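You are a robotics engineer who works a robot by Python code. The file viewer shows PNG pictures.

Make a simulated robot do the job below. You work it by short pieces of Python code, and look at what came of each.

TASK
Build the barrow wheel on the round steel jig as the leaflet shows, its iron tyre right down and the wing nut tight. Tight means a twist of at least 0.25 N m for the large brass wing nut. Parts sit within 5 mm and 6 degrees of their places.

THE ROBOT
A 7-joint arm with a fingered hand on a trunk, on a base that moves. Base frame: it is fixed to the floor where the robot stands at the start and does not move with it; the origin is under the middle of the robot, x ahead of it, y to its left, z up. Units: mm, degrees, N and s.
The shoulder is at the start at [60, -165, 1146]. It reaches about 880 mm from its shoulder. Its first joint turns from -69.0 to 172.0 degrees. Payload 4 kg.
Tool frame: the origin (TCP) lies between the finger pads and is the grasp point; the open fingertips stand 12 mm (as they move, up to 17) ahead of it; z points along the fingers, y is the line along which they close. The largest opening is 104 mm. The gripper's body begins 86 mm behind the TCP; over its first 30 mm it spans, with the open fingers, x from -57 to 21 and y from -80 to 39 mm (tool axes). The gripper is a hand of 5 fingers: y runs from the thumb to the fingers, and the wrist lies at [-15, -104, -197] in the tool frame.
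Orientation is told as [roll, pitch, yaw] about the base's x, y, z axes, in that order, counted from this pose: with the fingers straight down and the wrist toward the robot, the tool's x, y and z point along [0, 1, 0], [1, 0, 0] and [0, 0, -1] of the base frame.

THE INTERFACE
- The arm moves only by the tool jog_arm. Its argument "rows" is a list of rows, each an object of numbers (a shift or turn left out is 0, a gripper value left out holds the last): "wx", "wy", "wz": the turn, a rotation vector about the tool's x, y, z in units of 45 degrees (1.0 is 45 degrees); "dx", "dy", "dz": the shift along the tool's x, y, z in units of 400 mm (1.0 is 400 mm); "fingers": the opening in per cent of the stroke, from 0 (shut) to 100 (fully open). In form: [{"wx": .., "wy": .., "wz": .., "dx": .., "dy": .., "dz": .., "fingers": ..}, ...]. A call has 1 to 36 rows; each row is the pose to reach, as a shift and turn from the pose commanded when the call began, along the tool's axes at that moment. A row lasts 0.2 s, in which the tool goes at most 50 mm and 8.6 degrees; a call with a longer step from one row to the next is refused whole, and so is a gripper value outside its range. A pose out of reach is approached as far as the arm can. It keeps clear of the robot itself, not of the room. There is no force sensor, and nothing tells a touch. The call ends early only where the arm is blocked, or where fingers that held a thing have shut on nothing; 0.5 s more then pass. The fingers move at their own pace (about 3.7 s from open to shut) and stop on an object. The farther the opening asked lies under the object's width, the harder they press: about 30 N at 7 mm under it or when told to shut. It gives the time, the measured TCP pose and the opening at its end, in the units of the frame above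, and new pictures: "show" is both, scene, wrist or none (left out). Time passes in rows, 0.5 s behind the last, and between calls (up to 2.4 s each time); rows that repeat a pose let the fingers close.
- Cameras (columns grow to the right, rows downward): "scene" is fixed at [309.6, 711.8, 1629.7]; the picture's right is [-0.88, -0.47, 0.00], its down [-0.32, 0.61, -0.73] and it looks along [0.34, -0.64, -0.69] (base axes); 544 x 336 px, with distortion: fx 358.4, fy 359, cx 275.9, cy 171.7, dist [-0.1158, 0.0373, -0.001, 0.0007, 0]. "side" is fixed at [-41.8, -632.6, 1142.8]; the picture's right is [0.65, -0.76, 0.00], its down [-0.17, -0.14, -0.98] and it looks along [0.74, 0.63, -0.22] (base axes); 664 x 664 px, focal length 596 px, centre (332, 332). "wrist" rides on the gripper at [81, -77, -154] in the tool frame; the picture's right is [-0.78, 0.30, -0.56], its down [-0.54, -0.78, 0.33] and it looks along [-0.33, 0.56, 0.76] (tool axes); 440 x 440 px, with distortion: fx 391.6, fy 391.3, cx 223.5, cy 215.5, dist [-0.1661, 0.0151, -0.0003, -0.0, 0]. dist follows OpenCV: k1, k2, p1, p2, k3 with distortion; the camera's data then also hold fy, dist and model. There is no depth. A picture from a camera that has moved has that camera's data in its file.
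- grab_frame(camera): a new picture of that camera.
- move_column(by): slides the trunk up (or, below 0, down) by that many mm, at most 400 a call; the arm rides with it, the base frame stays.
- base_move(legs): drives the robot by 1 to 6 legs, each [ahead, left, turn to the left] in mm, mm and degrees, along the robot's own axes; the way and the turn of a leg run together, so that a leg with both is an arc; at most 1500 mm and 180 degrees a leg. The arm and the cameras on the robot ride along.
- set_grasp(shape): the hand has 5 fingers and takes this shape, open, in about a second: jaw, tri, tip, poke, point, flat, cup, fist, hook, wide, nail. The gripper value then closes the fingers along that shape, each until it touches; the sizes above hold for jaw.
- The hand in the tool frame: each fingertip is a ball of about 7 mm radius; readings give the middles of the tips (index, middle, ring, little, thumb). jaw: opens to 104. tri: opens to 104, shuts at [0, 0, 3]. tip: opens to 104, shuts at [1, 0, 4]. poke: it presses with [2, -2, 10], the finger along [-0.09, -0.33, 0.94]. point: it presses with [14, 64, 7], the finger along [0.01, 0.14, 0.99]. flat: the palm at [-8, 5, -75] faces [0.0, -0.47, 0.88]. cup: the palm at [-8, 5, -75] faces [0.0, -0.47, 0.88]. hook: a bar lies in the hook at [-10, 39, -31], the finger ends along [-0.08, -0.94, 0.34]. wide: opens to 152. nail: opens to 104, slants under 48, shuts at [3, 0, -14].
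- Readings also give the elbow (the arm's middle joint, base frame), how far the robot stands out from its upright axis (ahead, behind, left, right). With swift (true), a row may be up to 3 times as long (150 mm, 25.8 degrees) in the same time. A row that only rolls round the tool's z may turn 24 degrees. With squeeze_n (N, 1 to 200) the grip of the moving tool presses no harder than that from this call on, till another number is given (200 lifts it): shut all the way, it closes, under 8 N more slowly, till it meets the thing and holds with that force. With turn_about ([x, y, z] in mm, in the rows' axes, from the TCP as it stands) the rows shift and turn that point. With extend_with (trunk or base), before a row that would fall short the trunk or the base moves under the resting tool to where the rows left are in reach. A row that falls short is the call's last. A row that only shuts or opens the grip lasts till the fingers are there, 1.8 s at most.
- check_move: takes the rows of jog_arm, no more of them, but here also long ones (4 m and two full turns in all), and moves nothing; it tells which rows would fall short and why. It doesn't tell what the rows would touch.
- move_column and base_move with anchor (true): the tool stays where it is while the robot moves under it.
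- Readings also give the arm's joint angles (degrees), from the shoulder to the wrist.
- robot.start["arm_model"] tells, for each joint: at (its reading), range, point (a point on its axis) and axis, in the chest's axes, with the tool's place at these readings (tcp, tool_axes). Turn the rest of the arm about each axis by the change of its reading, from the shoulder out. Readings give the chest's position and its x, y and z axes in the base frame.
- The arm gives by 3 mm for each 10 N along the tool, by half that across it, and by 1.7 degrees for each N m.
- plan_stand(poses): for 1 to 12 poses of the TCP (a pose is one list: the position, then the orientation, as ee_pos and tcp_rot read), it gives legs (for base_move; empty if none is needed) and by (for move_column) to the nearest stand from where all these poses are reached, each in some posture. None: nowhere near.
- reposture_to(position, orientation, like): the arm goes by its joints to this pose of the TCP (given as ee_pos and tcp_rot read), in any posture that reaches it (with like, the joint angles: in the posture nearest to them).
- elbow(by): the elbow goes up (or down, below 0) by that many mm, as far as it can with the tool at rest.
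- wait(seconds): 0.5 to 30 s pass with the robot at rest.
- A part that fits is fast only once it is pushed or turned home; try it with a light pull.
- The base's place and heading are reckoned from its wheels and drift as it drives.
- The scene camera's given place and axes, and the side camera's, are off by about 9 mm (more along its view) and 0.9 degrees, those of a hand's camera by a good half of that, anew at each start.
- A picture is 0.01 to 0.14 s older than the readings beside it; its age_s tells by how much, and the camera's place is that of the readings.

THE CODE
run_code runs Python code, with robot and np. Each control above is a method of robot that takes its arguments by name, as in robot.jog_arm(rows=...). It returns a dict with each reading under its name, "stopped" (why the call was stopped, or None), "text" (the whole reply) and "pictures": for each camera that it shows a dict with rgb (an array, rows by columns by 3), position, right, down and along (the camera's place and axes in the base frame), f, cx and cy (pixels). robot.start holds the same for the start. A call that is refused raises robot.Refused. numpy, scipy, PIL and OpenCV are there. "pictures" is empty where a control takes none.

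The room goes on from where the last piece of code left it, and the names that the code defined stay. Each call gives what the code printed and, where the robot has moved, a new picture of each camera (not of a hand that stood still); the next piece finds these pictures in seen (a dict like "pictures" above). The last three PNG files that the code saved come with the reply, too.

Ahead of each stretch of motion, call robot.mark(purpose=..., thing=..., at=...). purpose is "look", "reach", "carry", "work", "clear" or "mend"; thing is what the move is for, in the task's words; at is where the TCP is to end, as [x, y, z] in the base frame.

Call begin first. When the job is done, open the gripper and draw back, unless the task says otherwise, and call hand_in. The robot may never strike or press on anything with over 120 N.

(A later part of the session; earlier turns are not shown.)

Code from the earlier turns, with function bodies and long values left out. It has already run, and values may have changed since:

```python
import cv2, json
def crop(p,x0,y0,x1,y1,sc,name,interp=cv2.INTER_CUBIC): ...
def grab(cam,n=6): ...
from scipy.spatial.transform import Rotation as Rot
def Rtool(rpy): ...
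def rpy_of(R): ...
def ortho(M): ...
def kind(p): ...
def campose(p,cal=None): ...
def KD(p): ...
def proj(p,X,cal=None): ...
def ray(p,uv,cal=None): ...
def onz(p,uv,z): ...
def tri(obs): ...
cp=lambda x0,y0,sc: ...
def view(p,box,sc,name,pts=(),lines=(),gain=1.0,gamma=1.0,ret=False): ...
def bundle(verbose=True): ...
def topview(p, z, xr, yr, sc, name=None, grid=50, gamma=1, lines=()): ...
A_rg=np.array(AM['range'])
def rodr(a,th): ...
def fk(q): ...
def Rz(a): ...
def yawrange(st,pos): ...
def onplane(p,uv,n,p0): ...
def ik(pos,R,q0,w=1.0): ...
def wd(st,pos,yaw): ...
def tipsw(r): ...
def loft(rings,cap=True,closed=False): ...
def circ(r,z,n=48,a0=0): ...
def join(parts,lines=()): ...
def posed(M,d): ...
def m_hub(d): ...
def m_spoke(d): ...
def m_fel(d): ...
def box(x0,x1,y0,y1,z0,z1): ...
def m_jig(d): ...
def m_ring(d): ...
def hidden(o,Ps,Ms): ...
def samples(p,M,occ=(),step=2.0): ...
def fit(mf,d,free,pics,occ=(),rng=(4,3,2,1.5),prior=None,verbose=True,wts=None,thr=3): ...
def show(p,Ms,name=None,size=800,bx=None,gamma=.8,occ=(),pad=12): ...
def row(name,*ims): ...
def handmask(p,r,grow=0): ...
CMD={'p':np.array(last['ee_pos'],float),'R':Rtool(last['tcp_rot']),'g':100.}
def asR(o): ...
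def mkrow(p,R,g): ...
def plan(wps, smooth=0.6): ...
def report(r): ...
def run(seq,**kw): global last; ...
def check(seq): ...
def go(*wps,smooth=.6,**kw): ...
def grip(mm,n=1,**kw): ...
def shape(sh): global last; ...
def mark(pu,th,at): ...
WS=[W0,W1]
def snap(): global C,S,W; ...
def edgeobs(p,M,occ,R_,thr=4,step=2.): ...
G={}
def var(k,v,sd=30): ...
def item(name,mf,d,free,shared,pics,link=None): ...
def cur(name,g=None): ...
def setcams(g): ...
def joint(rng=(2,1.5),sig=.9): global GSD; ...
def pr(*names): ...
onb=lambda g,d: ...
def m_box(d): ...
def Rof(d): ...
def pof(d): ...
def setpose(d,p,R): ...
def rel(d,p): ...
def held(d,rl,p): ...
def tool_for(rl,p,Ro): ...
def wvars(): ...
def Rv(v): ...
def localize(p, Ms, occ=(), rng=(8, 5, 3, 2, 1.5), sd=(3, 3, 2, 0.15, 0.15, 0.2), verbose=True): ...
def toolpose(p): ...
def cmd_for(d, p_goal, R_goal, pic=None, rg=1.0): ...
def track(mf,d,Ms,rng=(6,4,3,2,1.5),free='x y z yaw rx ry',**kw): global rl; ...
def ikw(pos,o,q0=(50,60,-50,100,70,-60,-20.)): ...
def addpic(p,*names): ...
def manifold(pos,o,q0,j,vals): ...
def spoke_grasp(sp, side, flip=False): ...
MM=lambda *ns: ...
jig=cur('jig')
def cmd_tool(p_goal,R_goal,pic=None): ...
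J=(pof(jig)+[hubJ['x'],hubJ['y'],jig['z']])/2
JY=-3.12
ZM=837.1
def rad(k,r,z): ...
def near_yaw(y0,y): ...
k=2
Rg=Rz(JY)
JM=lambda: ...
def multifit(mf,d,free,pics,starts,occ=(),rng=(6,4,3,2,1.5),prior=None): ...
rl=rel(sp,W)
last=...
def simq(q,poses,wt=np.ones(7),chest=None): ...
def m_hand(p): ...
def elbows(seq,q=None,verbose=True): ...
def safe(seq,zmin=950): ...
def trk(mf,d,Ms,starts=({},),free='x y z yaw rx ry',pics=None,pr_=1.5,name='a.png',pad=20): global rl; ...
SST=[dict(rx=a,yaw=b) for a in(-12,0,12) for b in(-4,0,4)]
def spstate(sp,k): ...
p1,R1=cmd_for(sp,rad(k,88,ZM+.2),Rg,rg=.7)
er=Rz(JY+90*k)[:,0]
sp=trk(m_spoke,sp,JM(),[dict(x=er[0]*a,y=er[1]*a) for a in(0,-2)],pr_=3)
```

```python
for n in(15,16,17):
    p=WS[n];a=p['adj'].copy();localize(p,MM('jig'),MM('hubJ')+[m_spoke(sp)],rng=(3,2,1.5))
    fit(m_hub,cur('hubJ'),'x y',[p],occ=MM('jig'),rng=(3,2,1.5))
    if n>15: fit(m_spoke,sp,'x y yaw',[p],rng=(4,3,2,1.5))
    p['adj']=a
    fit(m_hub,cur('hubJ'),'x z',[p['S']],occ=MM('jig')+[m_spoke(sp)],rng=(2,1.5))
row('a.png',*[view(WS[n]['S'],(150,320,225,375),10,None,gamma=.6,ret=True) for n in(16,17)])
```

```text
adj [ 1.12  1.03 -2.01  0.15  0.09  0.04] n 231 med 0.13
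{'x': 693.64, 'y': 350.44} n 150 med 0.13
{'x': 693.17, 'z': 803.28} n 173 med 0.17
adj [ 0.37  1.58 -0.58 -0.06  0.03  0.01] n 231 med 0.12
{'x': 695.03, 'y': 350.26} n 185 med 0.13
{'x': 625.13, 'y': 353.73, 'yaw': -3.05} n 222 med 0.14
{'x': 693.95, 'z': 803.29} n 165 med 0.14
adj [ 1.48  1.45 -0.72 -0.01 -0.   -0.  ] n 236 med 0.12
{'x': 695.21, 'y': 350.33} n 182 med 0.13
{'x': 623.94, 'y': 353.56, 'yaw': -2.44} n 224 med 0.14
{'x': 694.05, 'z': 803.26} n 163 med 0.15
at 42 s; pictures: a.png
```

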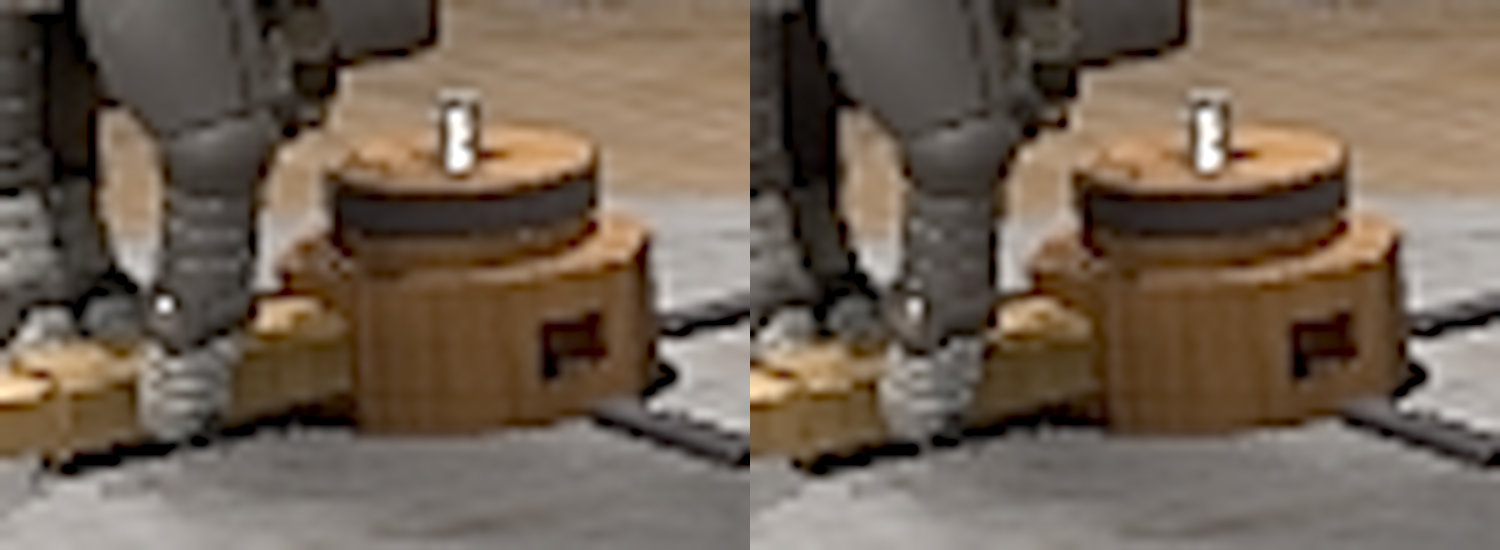

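```python
fit(m_jig,jig,'x y yaw',[C,S],occ=MM('hubJ')+[m_hand(W)],rng=(2,1.5))
go((CMD['p']-er*10.5-[0,0,.7],None,None,4));snap();sp=trk(m_spoke,sp,JM(),[dict(x=er[0]*a,y=er[1]*a) for a in(0,2,4)],pr_=3);spstate(sp,k);
def gapcheck(sp):
    p=W;a=p['adj'].copy();localize(p,MM('jig'),MM('hubJ')+[m_spoke(sp)],rng=(3,2,1.5),verbose=False)
    hh=fit(m_hub,cur('hubJ'),'x y',[p],occ=MM('jig')+[m_spoke(sp)],rng=(3,2,1.5));ss=fit(m_spoke,sp,'x y yaw',[p],occ=MM('hubJ'),rng=(4,3,2,1.5));p['adj']=a
    print('hub-spoke',np.hypot(hh['x']-ss['x'],hh['y']-ss['y']))
gapcheck(sp);fit(m_jig,jig,'x y yaw',[C,S],occ=MM('hubJ')+[m_hand(W)],rng=(2,1.5));
```

```text
{'x': 693.73, 'y': 349.88, 'yaw': -3.06} n 958 med 0.23
t 43.5 pos [615.7, 351.0, 844.9] [1.7, -1.3, 88.5] err [-7.24  1.07  1.41] [0.11 0.7  0.43] w 13.6  
   q [61.1, 42.3, -79.5, 116.3, 62.0, -52.8, 10.5] chest [226.9, 143.0, 1167.0] tips [[8.2, 14.1, 3.9], [-8.8, 13.5, 4.1], [-24.6, -3.0, -64.9], [-37.2, -5.0, -70.9], [1.5, -16.3, 3.2]]
pic 18
adj [ 1.28  2.02 -2.3   0.18  0.03 -0.03] n 337 med 0.13
score 73.7 {'x': 625.32, 'y': 351.29, 'z': 836.14, 'yaw': -5.11, 'rx': -12.49, 'ry': 0.74}
in tool [-8.93 -2.59  5.46] slip [ 1.26 -2.92  1.58] turn [12.9  -0.64  3.21]
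centre r,t,z [68.18  2.64 -0.96] inner tip [15.91  4.35 -0.62] outer tip [120.45   0.93  -1.3 ]
{'x': 695.17, 'y': 350.31} n 189 med 0.14
{'x': 625.63, 'y': 351.53, 'yaw': -4.85} n 187 med 0.24
hub-spoke 69.5566208158291
{'x': 693.72, 'y': 349.87, 'yaw': -3.01} n 966 med 0.23
at 44 s; pictures: scene, wrist, side, a.png
```

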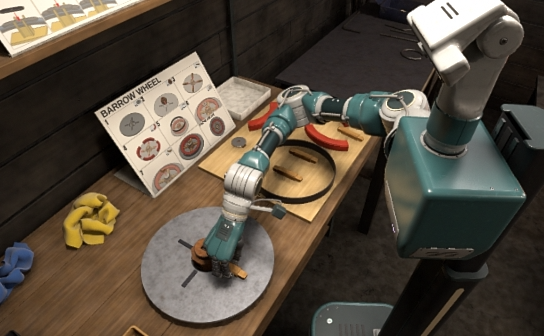

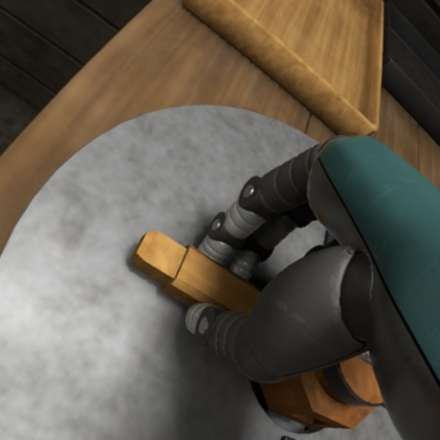

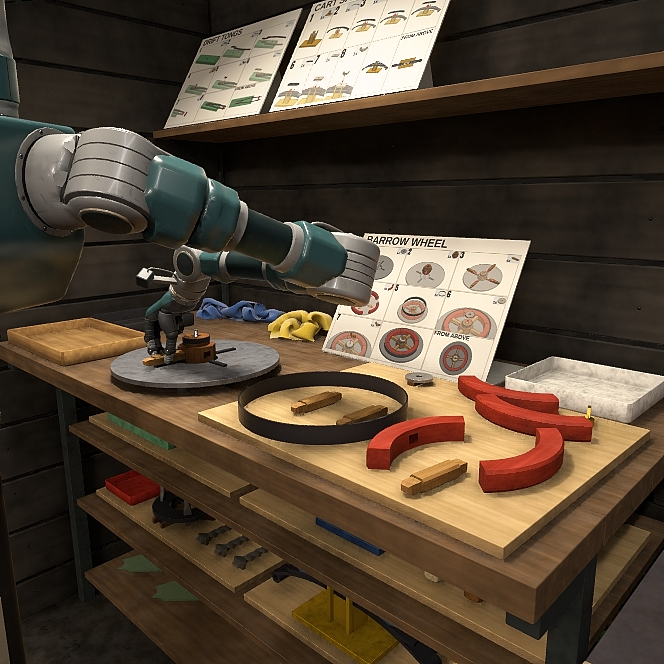

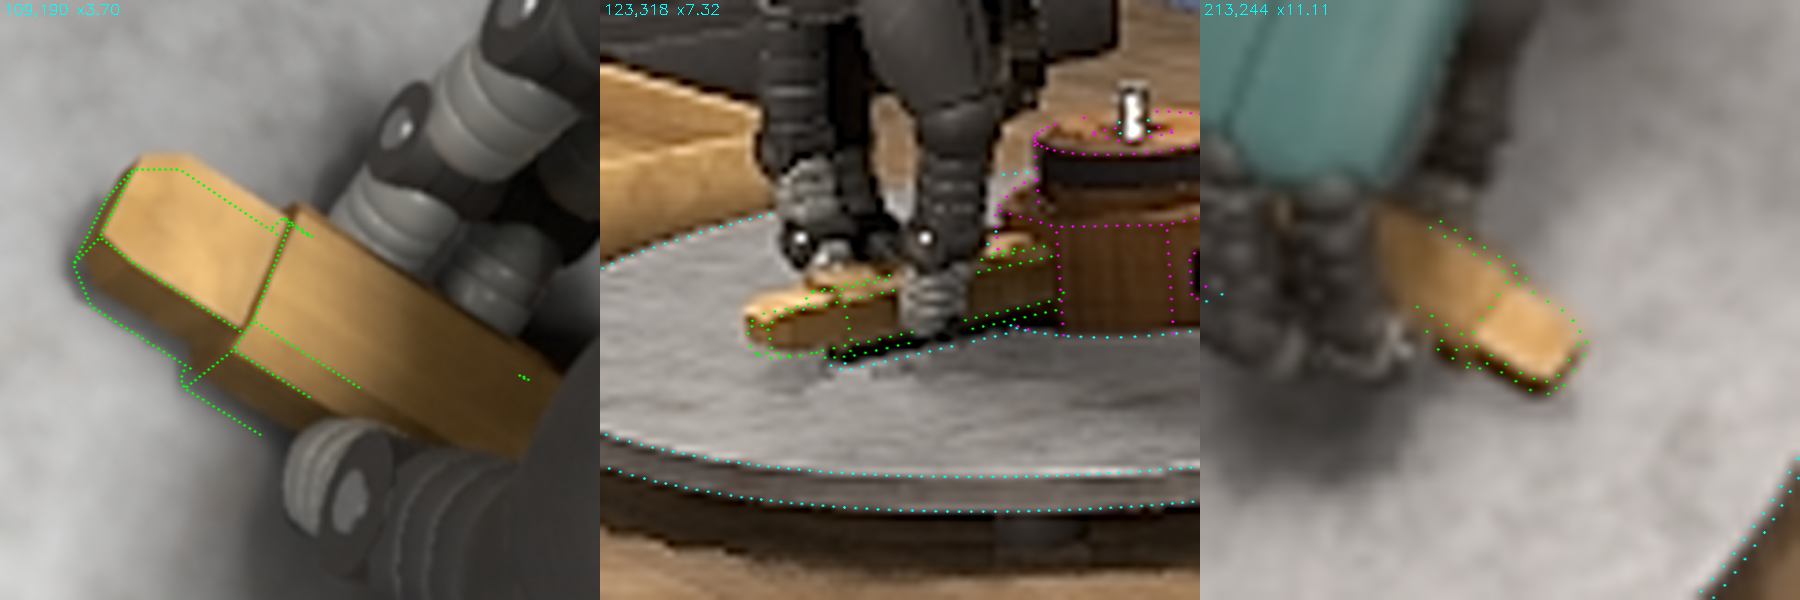

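```python
rl=(np.array([-8.5,.2,3.7]),np.diag([-1,1,-1.]))
sp=trk(m_spoke,sp,JM(),[dict(yaw=b,y=c) for b in(-3,0) for c in(-1,1)]);spstate(sp,k);gapcheck(sp)
PLACED={}
def seat_spoke(k): PLACED['s%d'%k]=m_spoke(setpose(cur('s1'),rad(k,69.3,ZM),Rz(JY+90*k)))
seat_spoke(2)
tyre=fit(m_ring,dict(cur('tyre'),x=640.5,y=-45.3),'x y',[S,C],rng=(3,2,1.5))
sp=fit(m_spoke,cur('s2'),'x y yaw',[S,C],occ=[m_ring(tyre)],rng=(2,1.5));sp=cur('s2')
gp,gy=spoke_grasp(sp,+1)
p0=CMD['p']+er*7.5
pre=plan([(p0,None,None,5)],0)+[(p0,CMD['R'],35/1.04)]
_c=dict(CMD);CMD['p']=p0
seq=plan([(p0+[0,0,50],None,35,25),(gp+[0,40,62],gy),(gp+[0,0,42],gy,None,25)]);CMD.update(_c)
z,q,mg=elbows(seq)
CMD['p'],CMD['R']=seq[-1][:2];elbows(plan([(gp,gy),(gp+[0,0,50],gy),(rad(0,110,880),87),(rad(0,110,841),87),(rad(0,75,841),87)]),q);CMD.update(_c)
safe(seq)
mark('clear','spoke',p0+[0,0,50]);run(pre);mark('reach','spoke',gp);run(seq);snap();print(last['elbow'])
localize(W,MM('s2','s3','board','jig')+[m_ring(tyre)]);sp=fit(m_spoke,sp,'x y yaw',[W],rng=(3,2,1.5));print(rel(sp,W)[0])
show(W,[m_spoke(sp),m_ring(tyre)]+MM('s3','jig'),'a.png',size=800,bx=(0,0,440,440));
```

```text
adj [ 1.28  2.02 -2.3   0.18  0.03 -0.03] n 337 med 0.13
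score 118.5 {'x': 625.07, 'y': 353.84, 'z': 837.95, 'yaw': -3.54, 'rx': 0.22, 'ry': -0.28}
in tool [-8.56 -0.01  3.72] slip [-0.06 -0.21  0.02] turn [ 1.23 -1.91  1.97]
centre r,t,z [68.57  0.11  0.85] inner tip [16.27  0.49  1.09] outer tip [120.87  -0.27   0.61]
{'x': 695.17, 'y': 350.31} n 189 med 0.14
{'x': 625.43, 'y': 353.99, 'yaw': -3.47} n 229 med 0.13
hub-spoke 69.83758382051133
{'x': 640.53, 'y': -45.24} n 1129 med 0.25
{'x': 649.04, 'y': -24.4, 'yaw': -5.04} n 301 med 0.19
elbow min [ 651.  -79. 1046.] end [ 436. -305. 1207.] q [ 58. 105. -84. 120. 123. -42. -68.] margin [105.  42.  63.  14.  41.  59. 104.]
elbow min [ 664.  -57. 1067.] end [ 664.  -57. 1067.] q [ 67.  40. -79.  89.  84. -50. -19.] margin [100.  42.  60.  23.  42.  61. 103.]
elbow min [ 651.  -79. 1046.] end [ 436. -305. 1207.] q [ 58. 105. -84. 120. 123. -42. -68.] margin [105.  42.  63.  14.  41.  59. 104.]
t 45.6 pos [615.3, 350.3, 843.4] [1.3, -1.3, 88.2] err [-0.16 -0.03 -0.09] [0.1  0.3  0.12] w 33.4  
   q [60.9, 42.2, -79.5, 117.1, 60.4, -53.3, 11.8] chest [229.1, 141.8, 1165.6] tips [[9.0, 23.3, 3.9], [-9.7, 24.0, 3.4], [-24.8, -6.4, -56.0], [-36.9, -7.7, -62.7], [-0.8, -26.4, 3.1]]
t 49.3 pos [657.4, -24.0, 868.9] [-0.1, -0.1, 85.0] err [-1.26  0.58 -0.07] [ 0.09 -0.11 -0.04] w 33.4  
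   q [57.0, 105.7, -82.3, 121.9, 121.1, -41.9, -65.1] chest [228.5, 139.9, 1163.4] tips [[9.0, 23.3, 3.9], [-9.7, 24.0, 3.4], [-25.4, -7.2, -55.2], [-36.9, -7.7, -62.7], [-0.8, -26.4, 3.1]]
pic 19
[436.7, -307.1, 1205.0]
adj [-0.76 -1.81 -1.2  -0.18  0.02 -0.32] n 1199 med 0.15
{'x': 649.71, 'y': -23.81, 'yaw': -5.03} n 456 med 0.12
[ 8.2   0.28 45.76]
at 49 s; pictures: scene, wrist, side, a.png
```

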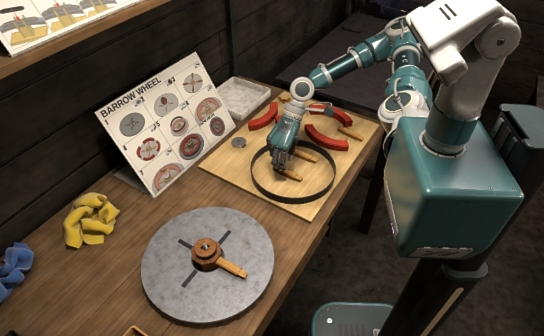

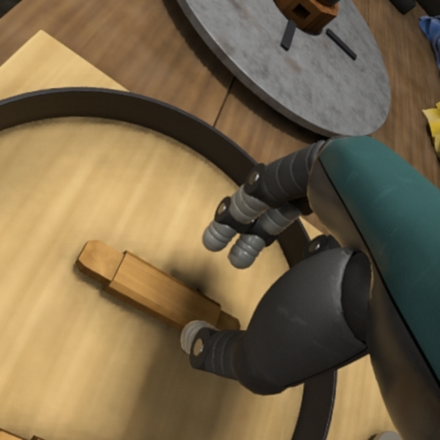

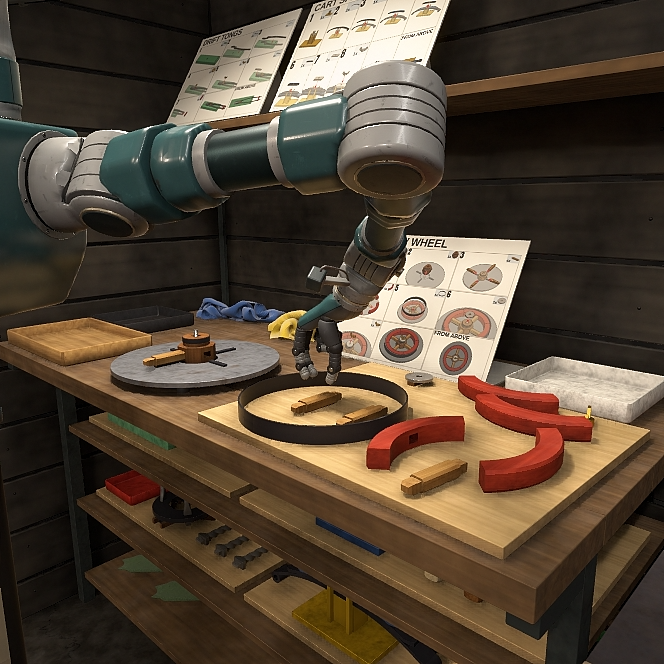

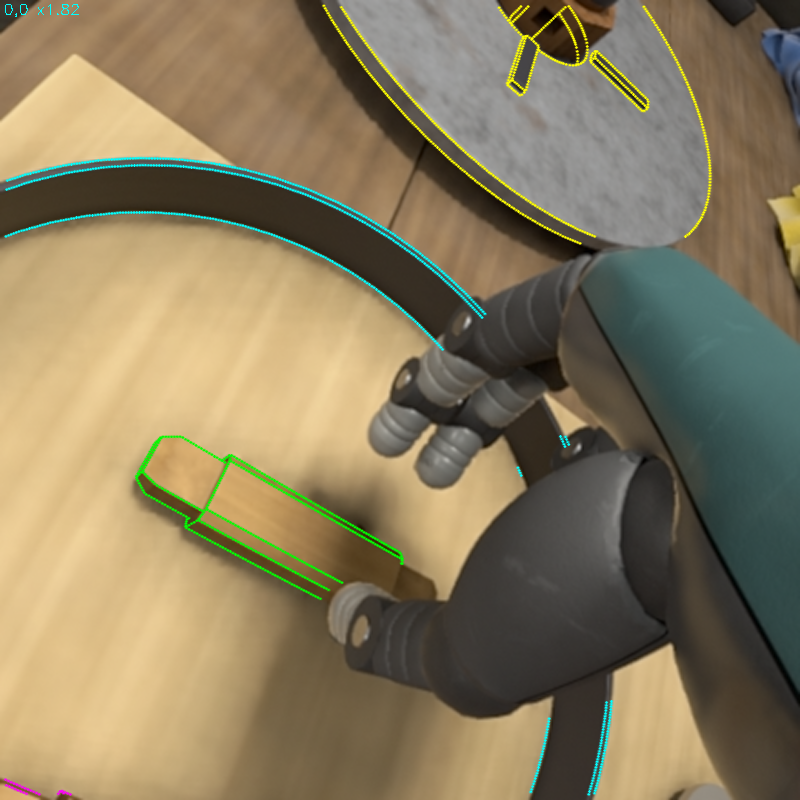

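```python
def pick_spoke(sp,side,flip=False):
    global rl
    gp,gy=spoke_grasp(sp,side,flip);gp[2]-=.2
    p1,R1=cmd_tool(gp,asR(gy))
    run(safe(plan([(p1+[0,0,15],R1,None,18),(p1,R1,None,10)])));grip(8);snap()
    W['adj']=WS[-2]['adj'].copy()
    sp=multifit(m_spoke,sp,'x y z yaw rx ry',[W],[dict(y=b) for b in(-1.5,0,1.5)],prior=dict(x=2,y=2,z=1,rx=2,ry=2));rl=rel(sp,W);print(rl[0]);return sp
def carry_spoke(sp,k,yaw,via,r=100):
    global Rg
    Rg=Rz(sp['yaw']+90*round((yaw-rpy_of(CMD['R'])[2])/90));Rg=Rz(JY+90*round((np.degrees(np.arctan2(Rg[1,0],Rg[0,0]))-JY)/90))
    p1,R1=cmd_for(dict(sp,rx=0,ry=0),rad(k,r,ZM+8),Rg);p1=p1+W['adj'][:3]-[0,2,-2]
    seq=plan([(CMD['p']+[0,0,48],None,None,25)]+via+[(p1+[0,0,28],R1),(p1,R1,None,18)]);safe(seq)
    mark('carry','spoke',rad(k,78,ZM+4));run(seq);snap()
JM=lambda:MM('jig','hubJ')+list(PLACED.values())
G['hubJ.x']=694.6
sp=pick_spoke(sp,+1);assert 10<last['gripper_width']<20
k=0;carry_spoke(sp,k,87,[([790,230,885],None)])
sp=trk(m_spoke,sp,JM(),SST);spstate(sp,k);
```

```text
elbow min [ 455. -304. 1193.] end [ 455. -304. 1193.] q [ 55. 102. -87. 118. 122. -37. -70.] margin [113.  42.  60.  23.  42.  73. 102.]
t 50.7 pos [661.1, -22.8, 827.7] [-0.1, -0.1, 85.0] err [ 1.54  1.54 -0.8 ] [ 0.09 -0.2  -0.21] w 33.4  
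   q [54.7, 101.9, -86.6, 118.8, 120.9, -36.7, -68.8] chest [228.6, 140.0, 1163.4] tips [[9.0, 23.3, 3.9], [-9.7, 24.0, 3.4], [-25.4, -7.2, -55.2], [-36.9, -7.7, -62.7], [-0.8, -26.4, 3.1]]
t 51.8 pos [661.2, -23.0, 827.8] [-0.1, -0.1, 85.0] err [ 1.64  1.34 -0.7 ] [ 0.09 -0.2  -0.21] w 16.7  
   q [54.7, 102.0, -86.6, 118.8, 120.9, -36.7, -68.8] chest [228.6, 140.0, 1163.4] tips [[8.5, 15.5, 4.1], [-7.5, 16.5, 4.2], [-24.6, -7.4, -60.0], [-35.9, -7.9, -65.6], [0.0, -15.2, 1.7]]
pic 20
score 136.6 {'x': 647.98, 'y': -22.53, 'z': 824.61, 'yaw': -5.18, 'rx': -2.01, 'ry': -0.25}
[11.26  2.31  4.06]
elbow min [ 669.  -51. 1065.] end [ 669.  -51. 1065.] q [ 68.  39. -76.  82.  89. -54. -26.] margin [100.  43.  61.  23.  42.  59. 102.]
t 55.9 pos [805.9, 342.0, 850.1] [0.4, -0.2, 87.3] err [1.57 2.45 0.31] [0.22 0.3  0.03] w 15.8  
   q [68.8, 38.6, -76.9, 81.9, 89.3, -53.1, -26.0] chest [229.6, 142.4, 1165.0] tips [[8.5, 15.5, 4.1], [-9.4, 15.3, 3.7], [-25.0, -4.3, -65.7], [-36.9, -5.3, -71.2], [0.0, -15.2, 1.7]]
pic 21
adj [ 2.85 -0.28 -2.22  0.34 -0.19  0.06] n 378 med 0.19
score 175.8 {'x': 798.55, 'y': 344.88, 'z': 844.02, 'yaw': -2.91, 'rx': -1.48, 'ry': -0.26}
in tool [10.83  2.12  3.72] slip [-0.43 -0.19 -0.34] turn [ 0.   -0.18  0.34]
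centre r,t,z [105.13   0.39   6.92] inner tip [52.84  0.2   6.61] outer tip [157.43   0.58   7.22]
at 56 s; pictures: scene, wrist, side, a.png
```

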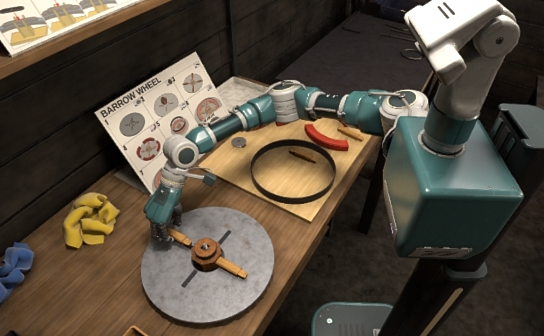

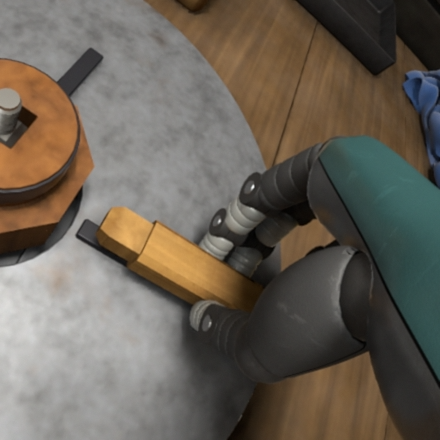

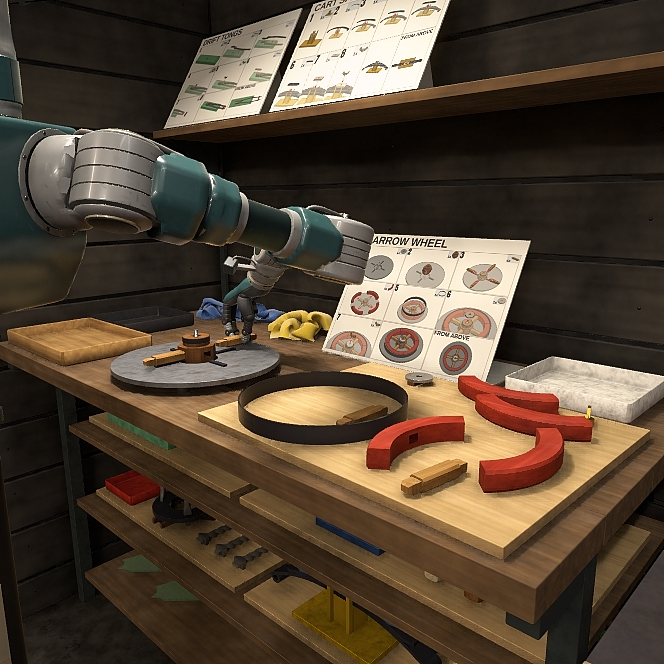

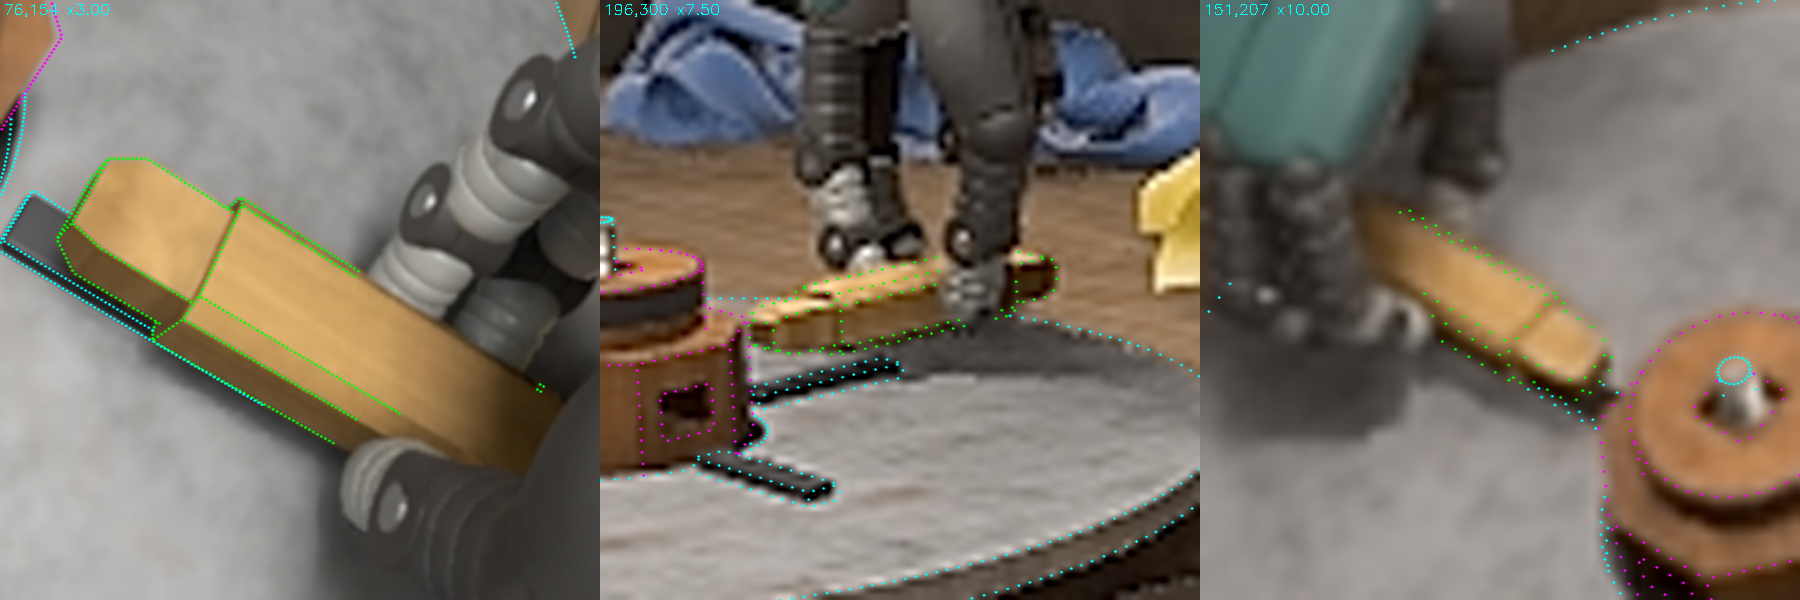

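```python
ZM=837.5
def insert_spoke(sp,k):
    global er
    er=Rz(JY+90*k)[:,0];et=Rz(JY+90*k)[:,1]
    p1,R1=cmd_for(sp,rad(k,93.5,ZM+.5),Rg)
    run(safe(plan([(p1,R1,None,6)])));snap();sp=trk(m_spoke,sp,JM(),SST);c=spstate(sp,k)
    assert abs(c[1])<2.5 and abs(c[2])<2.5 and np.degrees(Rot.from_matrix(Rg.T@Rof(sp)).magnitude())<4
    p1,R1=cmd_for(sp,rad(k,89.5,ZM),Rg,rg=.7)
    mark('work','spoke',p1-er*20)
    run(safe(plan([(p1,R1,None,3),(p1-er*26,R1,None,4.5)])));snap()
    sp=trk(m_spoke,sp,JM(),[dict(x=er[0]*a+et[0]*b,y=er[1]*a+et[1]*b) for a in(0,2,5) for b in(-1,1)],pr_=3);spstate(sp,k);return sp
sp=insert_spoke(sp,k);gapcheck(sp)
```

```text
elbow min [ 666.  -59. 1064.] end [ 666.  -59. 1064.] q [ 67.  40. -77.  85.  89. -51. -25.] margin [101.  62.  70.  59.  75.  62. 146.]
t 57.3 pos [792.1, 340.8, 844.6] [0.6, -1.3, 87.3] err [-0.6   1.14  0.94] [-0.15  0.18  0.25] w 15.7  
   q [68.4, 40.0, -78.5, 84.9, 89.1, -50.2, -24.4] chest [229.9, 142.2, 1165.4] tips [[8.5, 15.5, 4.1], [-9.4, 15.3, 3.7], [-25.0, -4.3, -65.7], [-36.9, -5.3, -71.2], [0.0, -15.2, 1.7]]
pic 22
adj [ 4.88  0.5  -1.29  0.11  0.12  0.15] n 603 med 0.15
score 150.7 {'x': 786.41, 'y': 345.34, 'z': 837.76, 'yaw': -2.69, 'rx': -0.36, 'ry': 0.47}
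in tool [10.84  2.25  3.96] slip [0.01 0.13 0.24] turn [-0.12  0.26 -0.11]
centre r,t,z [92.99  0.18  0.26] inner tip [40.7  -0.21  0.67] outer tip [145.29   0.57  -0.15]
elbow min [ 667.  -62. 1068.] end [ 665.  -71. 1068.] q [ 68.  42. -80.  92.  84. -48. -18.] margin [102.  64.  67.  52.  75.  65. 147.]
t 59.6 pos [766.2, 341.8, 844.3] [0.1, -1.7, 86.8] err [3.   0.79 0.85] [-0.03 -0.01  0.04] w 15.7  
   q [67.8, 42.0, -79.4, 92.1, 83.6, -48.6, -16.8] chest [232.1, 142.3, 1165.4] tips [[7.5, 12.1, 3.1], [-8.5, 17.0, 5.0], [-25.0, -4.3, -65.7], [-36.9, -5.3, -71.2], [-8.3, -13.0, 0.3]]
pic 23
adj [ 4.81  1.84 -2.19  0.02  0.12  0.35] n 828 med 0.23
score 27.4 {'x': 764.23, 'y': 346.8, 'z': 843.42, 'yaw': 5.13, 'rx': 1.4, 'ry': 0.17}
in tool [ 6.4   2.29 -1.17] slip [-4.43  0.04 -5.14] turn [-1.49  0.47 -8.28]
centre r,t,z [70.76  0.43  5.92] inner tip [19.   -7.07  5.96] outer tip [122.52   7.93   5.88]
{'x': 693.83, 'y': 350.5} n 748 med 0.38
{'x': 763.79, 'y': 346.39, 'yaw': 4.74} n 103 med 0.3
hub-spoke 70.07533104717997
at 60 s; pictures: scene, wrist, side, a.png
```

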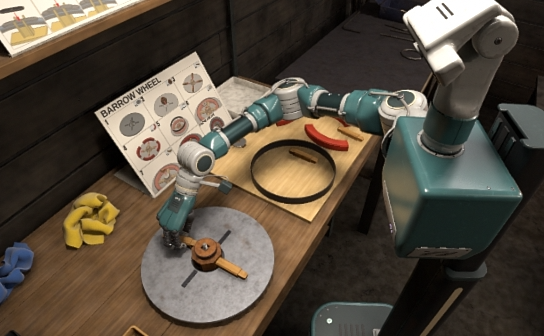

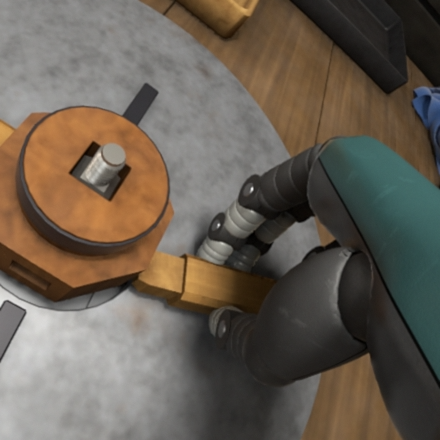

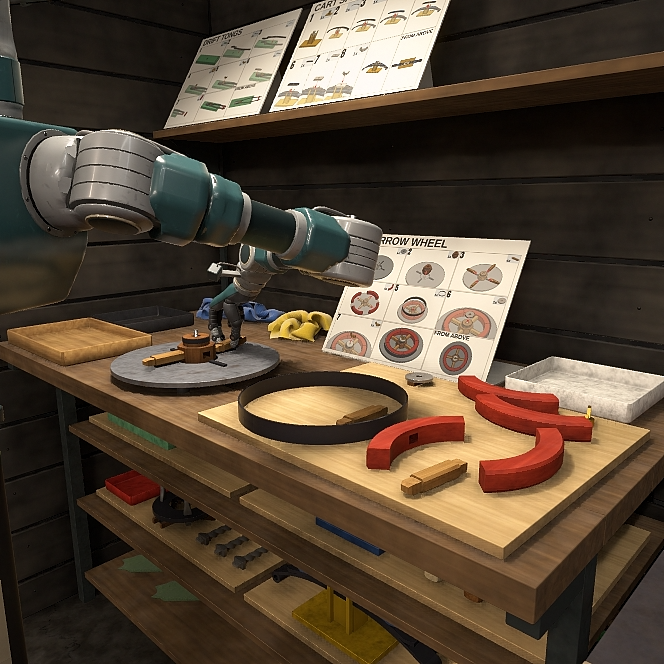

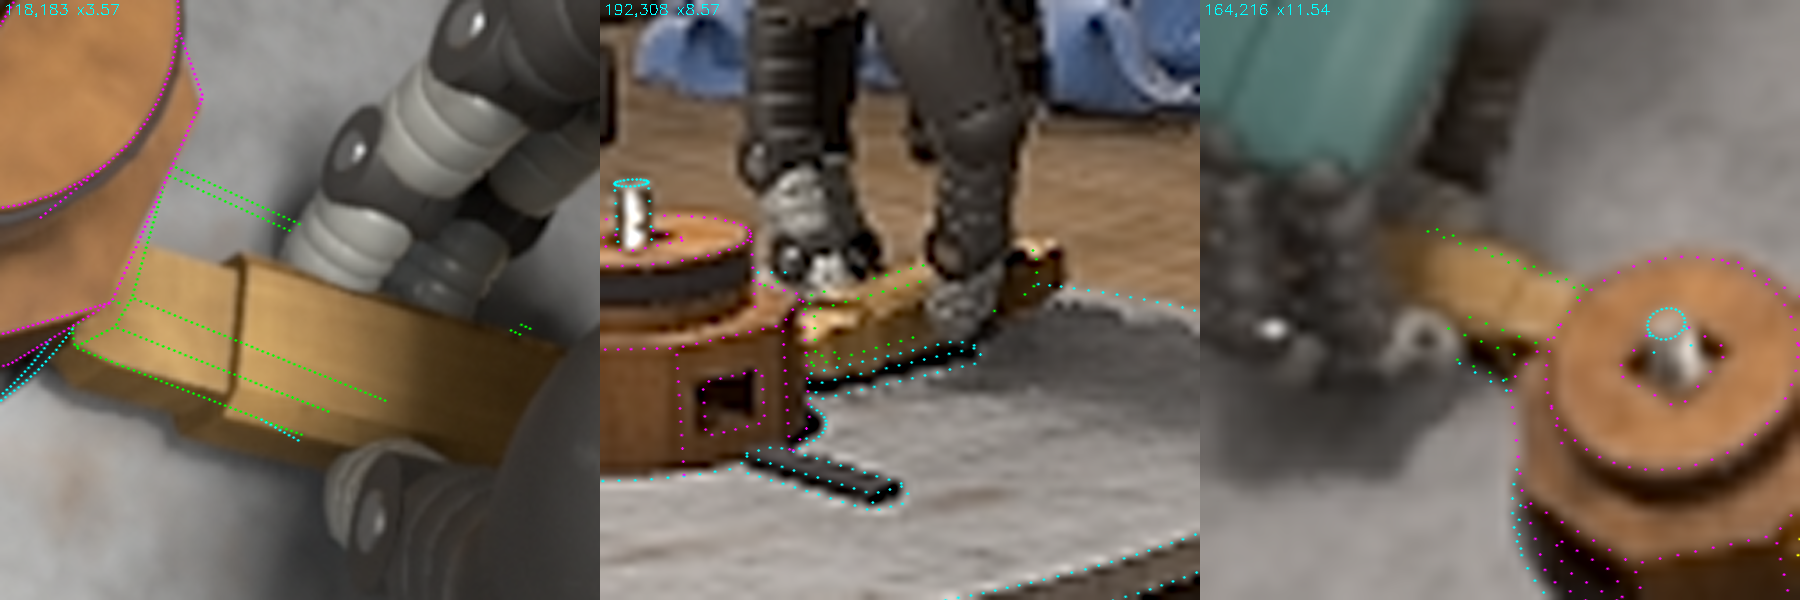

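```python
G['hubJ.x']=693.2
sp=setpose(sp,rad(0,89,ZM),Rz(JY+12));rl=rel(sp,W)
sp=trk(m_spoke,sp,JM(),[dict(rx=a,yaw=b,y=c) for a in(-10,0,10) for b in(-3,2) for c in(-2,1)],pr_=3,name='b.png');spstate(sp,k)
mark('mend','spoke',CMD['p']+er*12)
go((CMD['p']+er*12+[0,0,.5],None,None,5),squeeze_n=14);snap()
sp=trk(m_spoke,sp,JM(),[dict(rx=a,yaw=b,x=c) for a in(-8,0,8) for b in(-12,-8,-4,0) for c in(-4,0)],pr_=3);spstate(sp,k);
```

```text
adj [ 1.9   1.96 -2.23 -0.01 -0.27 -0.19] n 838 med 0.3
score 103.8 {'x': 780.06, 'y': 346.96, 'z': 838.85, 'yaw': 11.18, 'rx': -2.73, 'ry': -1.62}
in tool [-10.45   4.07   3.97] slip [ 1.4   2.42 -0.7 ] turn [ 2.66 -1.25 -2.84]
centre r,t,z [86.56  1.46  1.35] inner tip [ 35.89 -11.45   0.38] outer tip [137.23  14.37   2.32]
t 61.1 pos [775.3, 340.0, 843.7] [0.3, -1.6, 86.8] err [ 0.12 -0.36 -0.25] [-0.12  0.2   0.04] w 19.1  
   q [67.8, 41.5, -78.8, 89.6, 85.8, -49.2, -19.7] chest [230.0, 141.3, 1165.0] tips [[10.2, 15.5, 2.9], [-9.3, 16.3, 4.5], [-25.0, -4.3, -65.7], [-36.9, -5.3, -71.2], [-1.7, -15.9, 1.8]]
pic 24
adj [ 1.51  1.98 -1.78 -0.04 -0.23 -0.24] n 759 med 0.21
score 117.2 {'x': 786.01, 'y': 343.19, 'z': 837.95, 'yaw': -1.82, 'rx': -1.98, 'ry': 0.1}
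in tool [-7.44  2.26  4.98] slip [ 3.01 -1.81  1.  ] turn [-0.95  0.54 13.08]
centre r,t,z [92.71 -1.99  0.45] inner tip [40.42 -3.18  0.48] outer tip [144.99  -0.8    0.41]
at 61 s; pictures: scene, wrist, side, b.png, a.png
```

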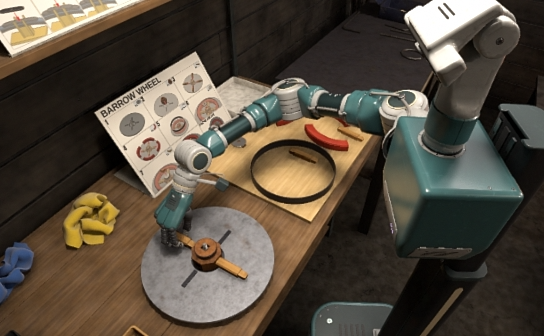

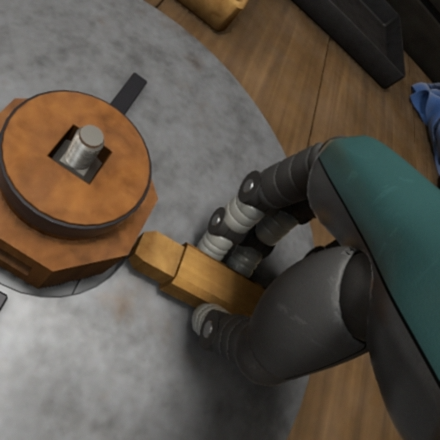

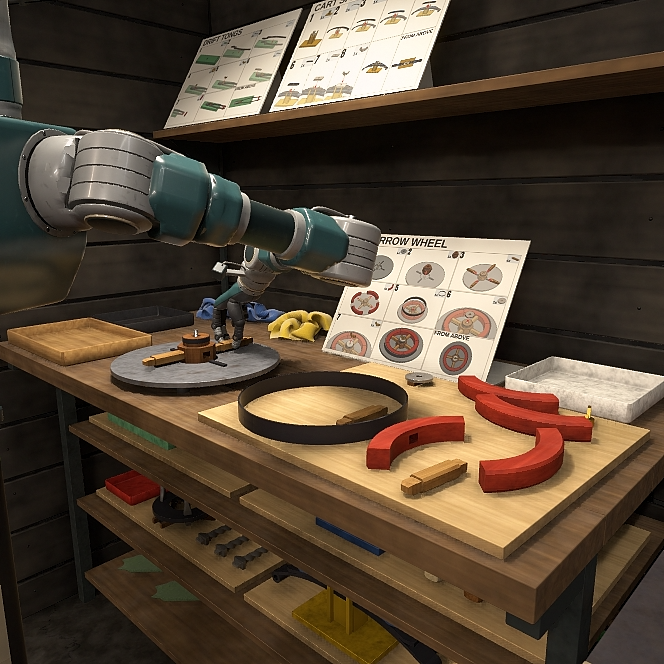

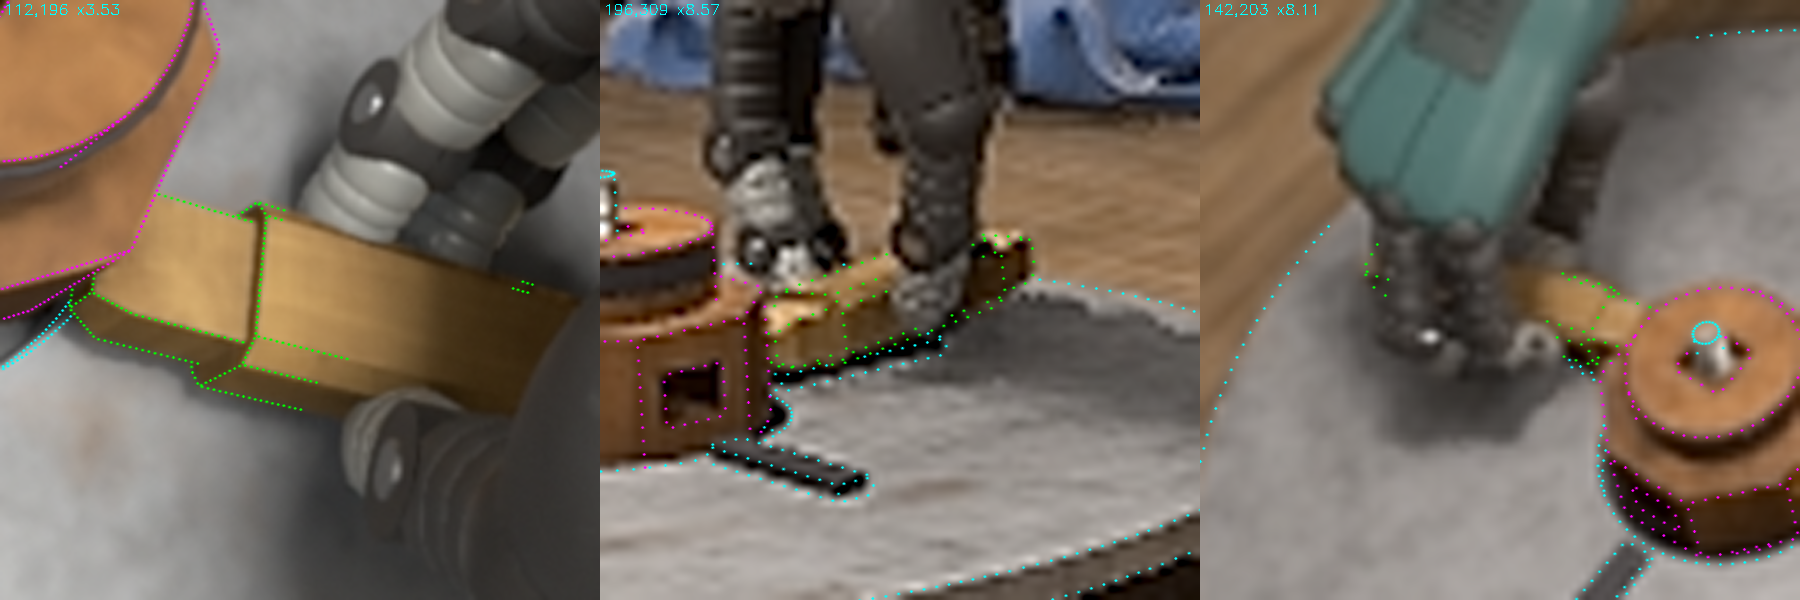

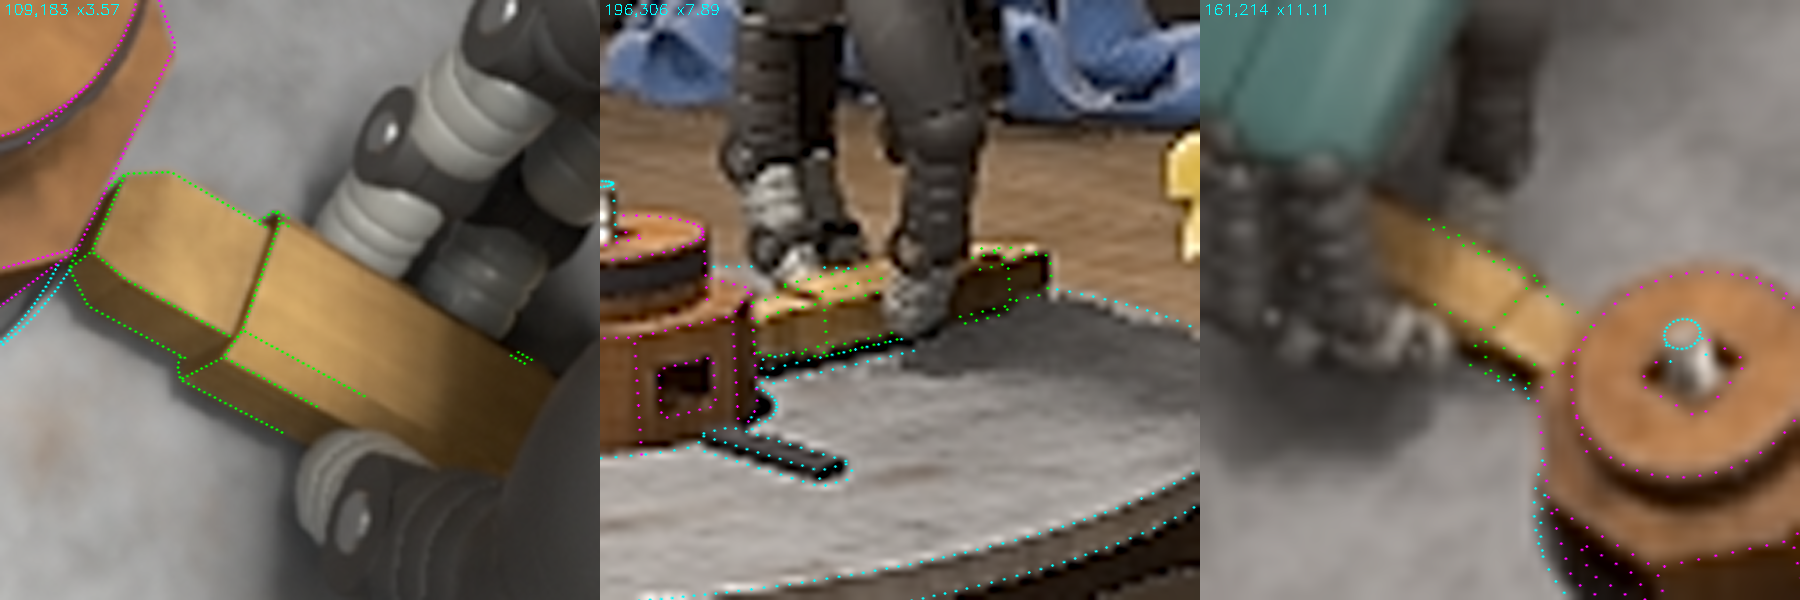

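```python
def fithub(occ=()):
    localize(W,MM('jig'),MM('hubJ')+list(PLACED.values())+list(occ),rng=(3,2,1.5))
    hh=fit(m_hub,cur('hubJ'),'x y yaw z',[W],occ=MM('jig')+list(PLACED.values())+list(occ),rng=(3,2,1.5),prior=dict(z=.2));return hh
hh=fithub([m_spoke(sp)]);G['hubJ.x'],G['hubJ.y'],G['hubJ.yaw']=hh['x'],hh['y'],hh['yaw']
sp=trk(m_spoke,sp,JM());spstate(sp,k)
_W=W;W=WS[22];fithub([m_spoke(sp)]);W=_W
mo=np.array([hh['x'],hh['y'],ZM+.3])+Rz(hh['yaw']+90*k)@[37,0,0]
p1,R1=cmd_for(sp,mo+er*54.5,Rg,rg=.8)
run(safe(plan([(p1,R1,None,3),(p1-er*7,R1,None,3)])));snap();sp=trk(m_spoke,sp,JM(),SST);spstate(sp,k);
```

```text
adj [ 2.98  2.14 -0.87 -0.17  0.03 -0.04] n 322 med 0.11
{'x': 693.82, 'y': 350.1, 'yaw': -5.37, 'z': 803.53} n 724 med 0.16
adj [ 2.78  1.68 -1.9   0.02 -0.07 -0.01] n 802 med 0.13
score 116.2 {'x': 786.52, 'y': 343.33, 'z': 837.86, 'yaw': -1.67, 'rx': -1.92, 'ry': 0.08}
in tool [-7.44  2.18  4.77] slip [-0.01 -0.09 -0.21] turn [-0.01 -0.18  0.07]
centre r,t,z [93.21 -1.82  0.36] inner tip [40.93 -3.14  0.38] outer tip [145.49  -0.49   0.33]
adj [ 3.97  0.95  0.07 -0.16  0.07 -0.09] n 263 med 0.13
{'x': 694.1, 'y': 350.36, 'yaw': -3.17, 'z': 803.46} n 534 med 0.16
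elbow min [ 663.  -75. 1065.] end [ 663.  -75. 1065.] q [ 67.  43. -79.  92.  84. -47. -17.] margin [103.  65.  68.  52.  78.  67. 152.]
t 62.2 pos [767.4, 341.9, 843.7] [0.1, -3.2, 85.4] err [ 0.69  0.79 -0.13] [-0.07 -0.02 -0.2 ] w 19.4  
   q [66.8, 42.6, -78.7, 92.3, 83.4, -47.0, -16.4] chest [230.0, 141.2, 1165.0] tips [[10.5, 14.9, 3.8], [-9.1, 17.9, 3.9], [-25.0, -4.3, -65.7], [-36.9, -5.3, -71.2], [-4.7, -15.6, 1.2]]
pic 25
adj [ 3.16  2.28 -2.17  0.09  0.06 -0.06] n 847 med 0.13
score 85.8 {'x': 780.01, 'y': 345.51, 'z': 838.05, 'yaw': 1.06, 'rx': -1.76, 'ry': -0.09}
in tool [-8.45  3.    4.5 ] slip [-1.    0.82 -0.27] turn [ 1.47  0.24 -4.1 ]
centre r,t,z [86.59 -0.    0.55] inner tip [34.43 -3.81  0.5 ] outer tip [138.75   3.81   0.6 ]
at 62 s; pictures: scene, wrist, side, a.png
```

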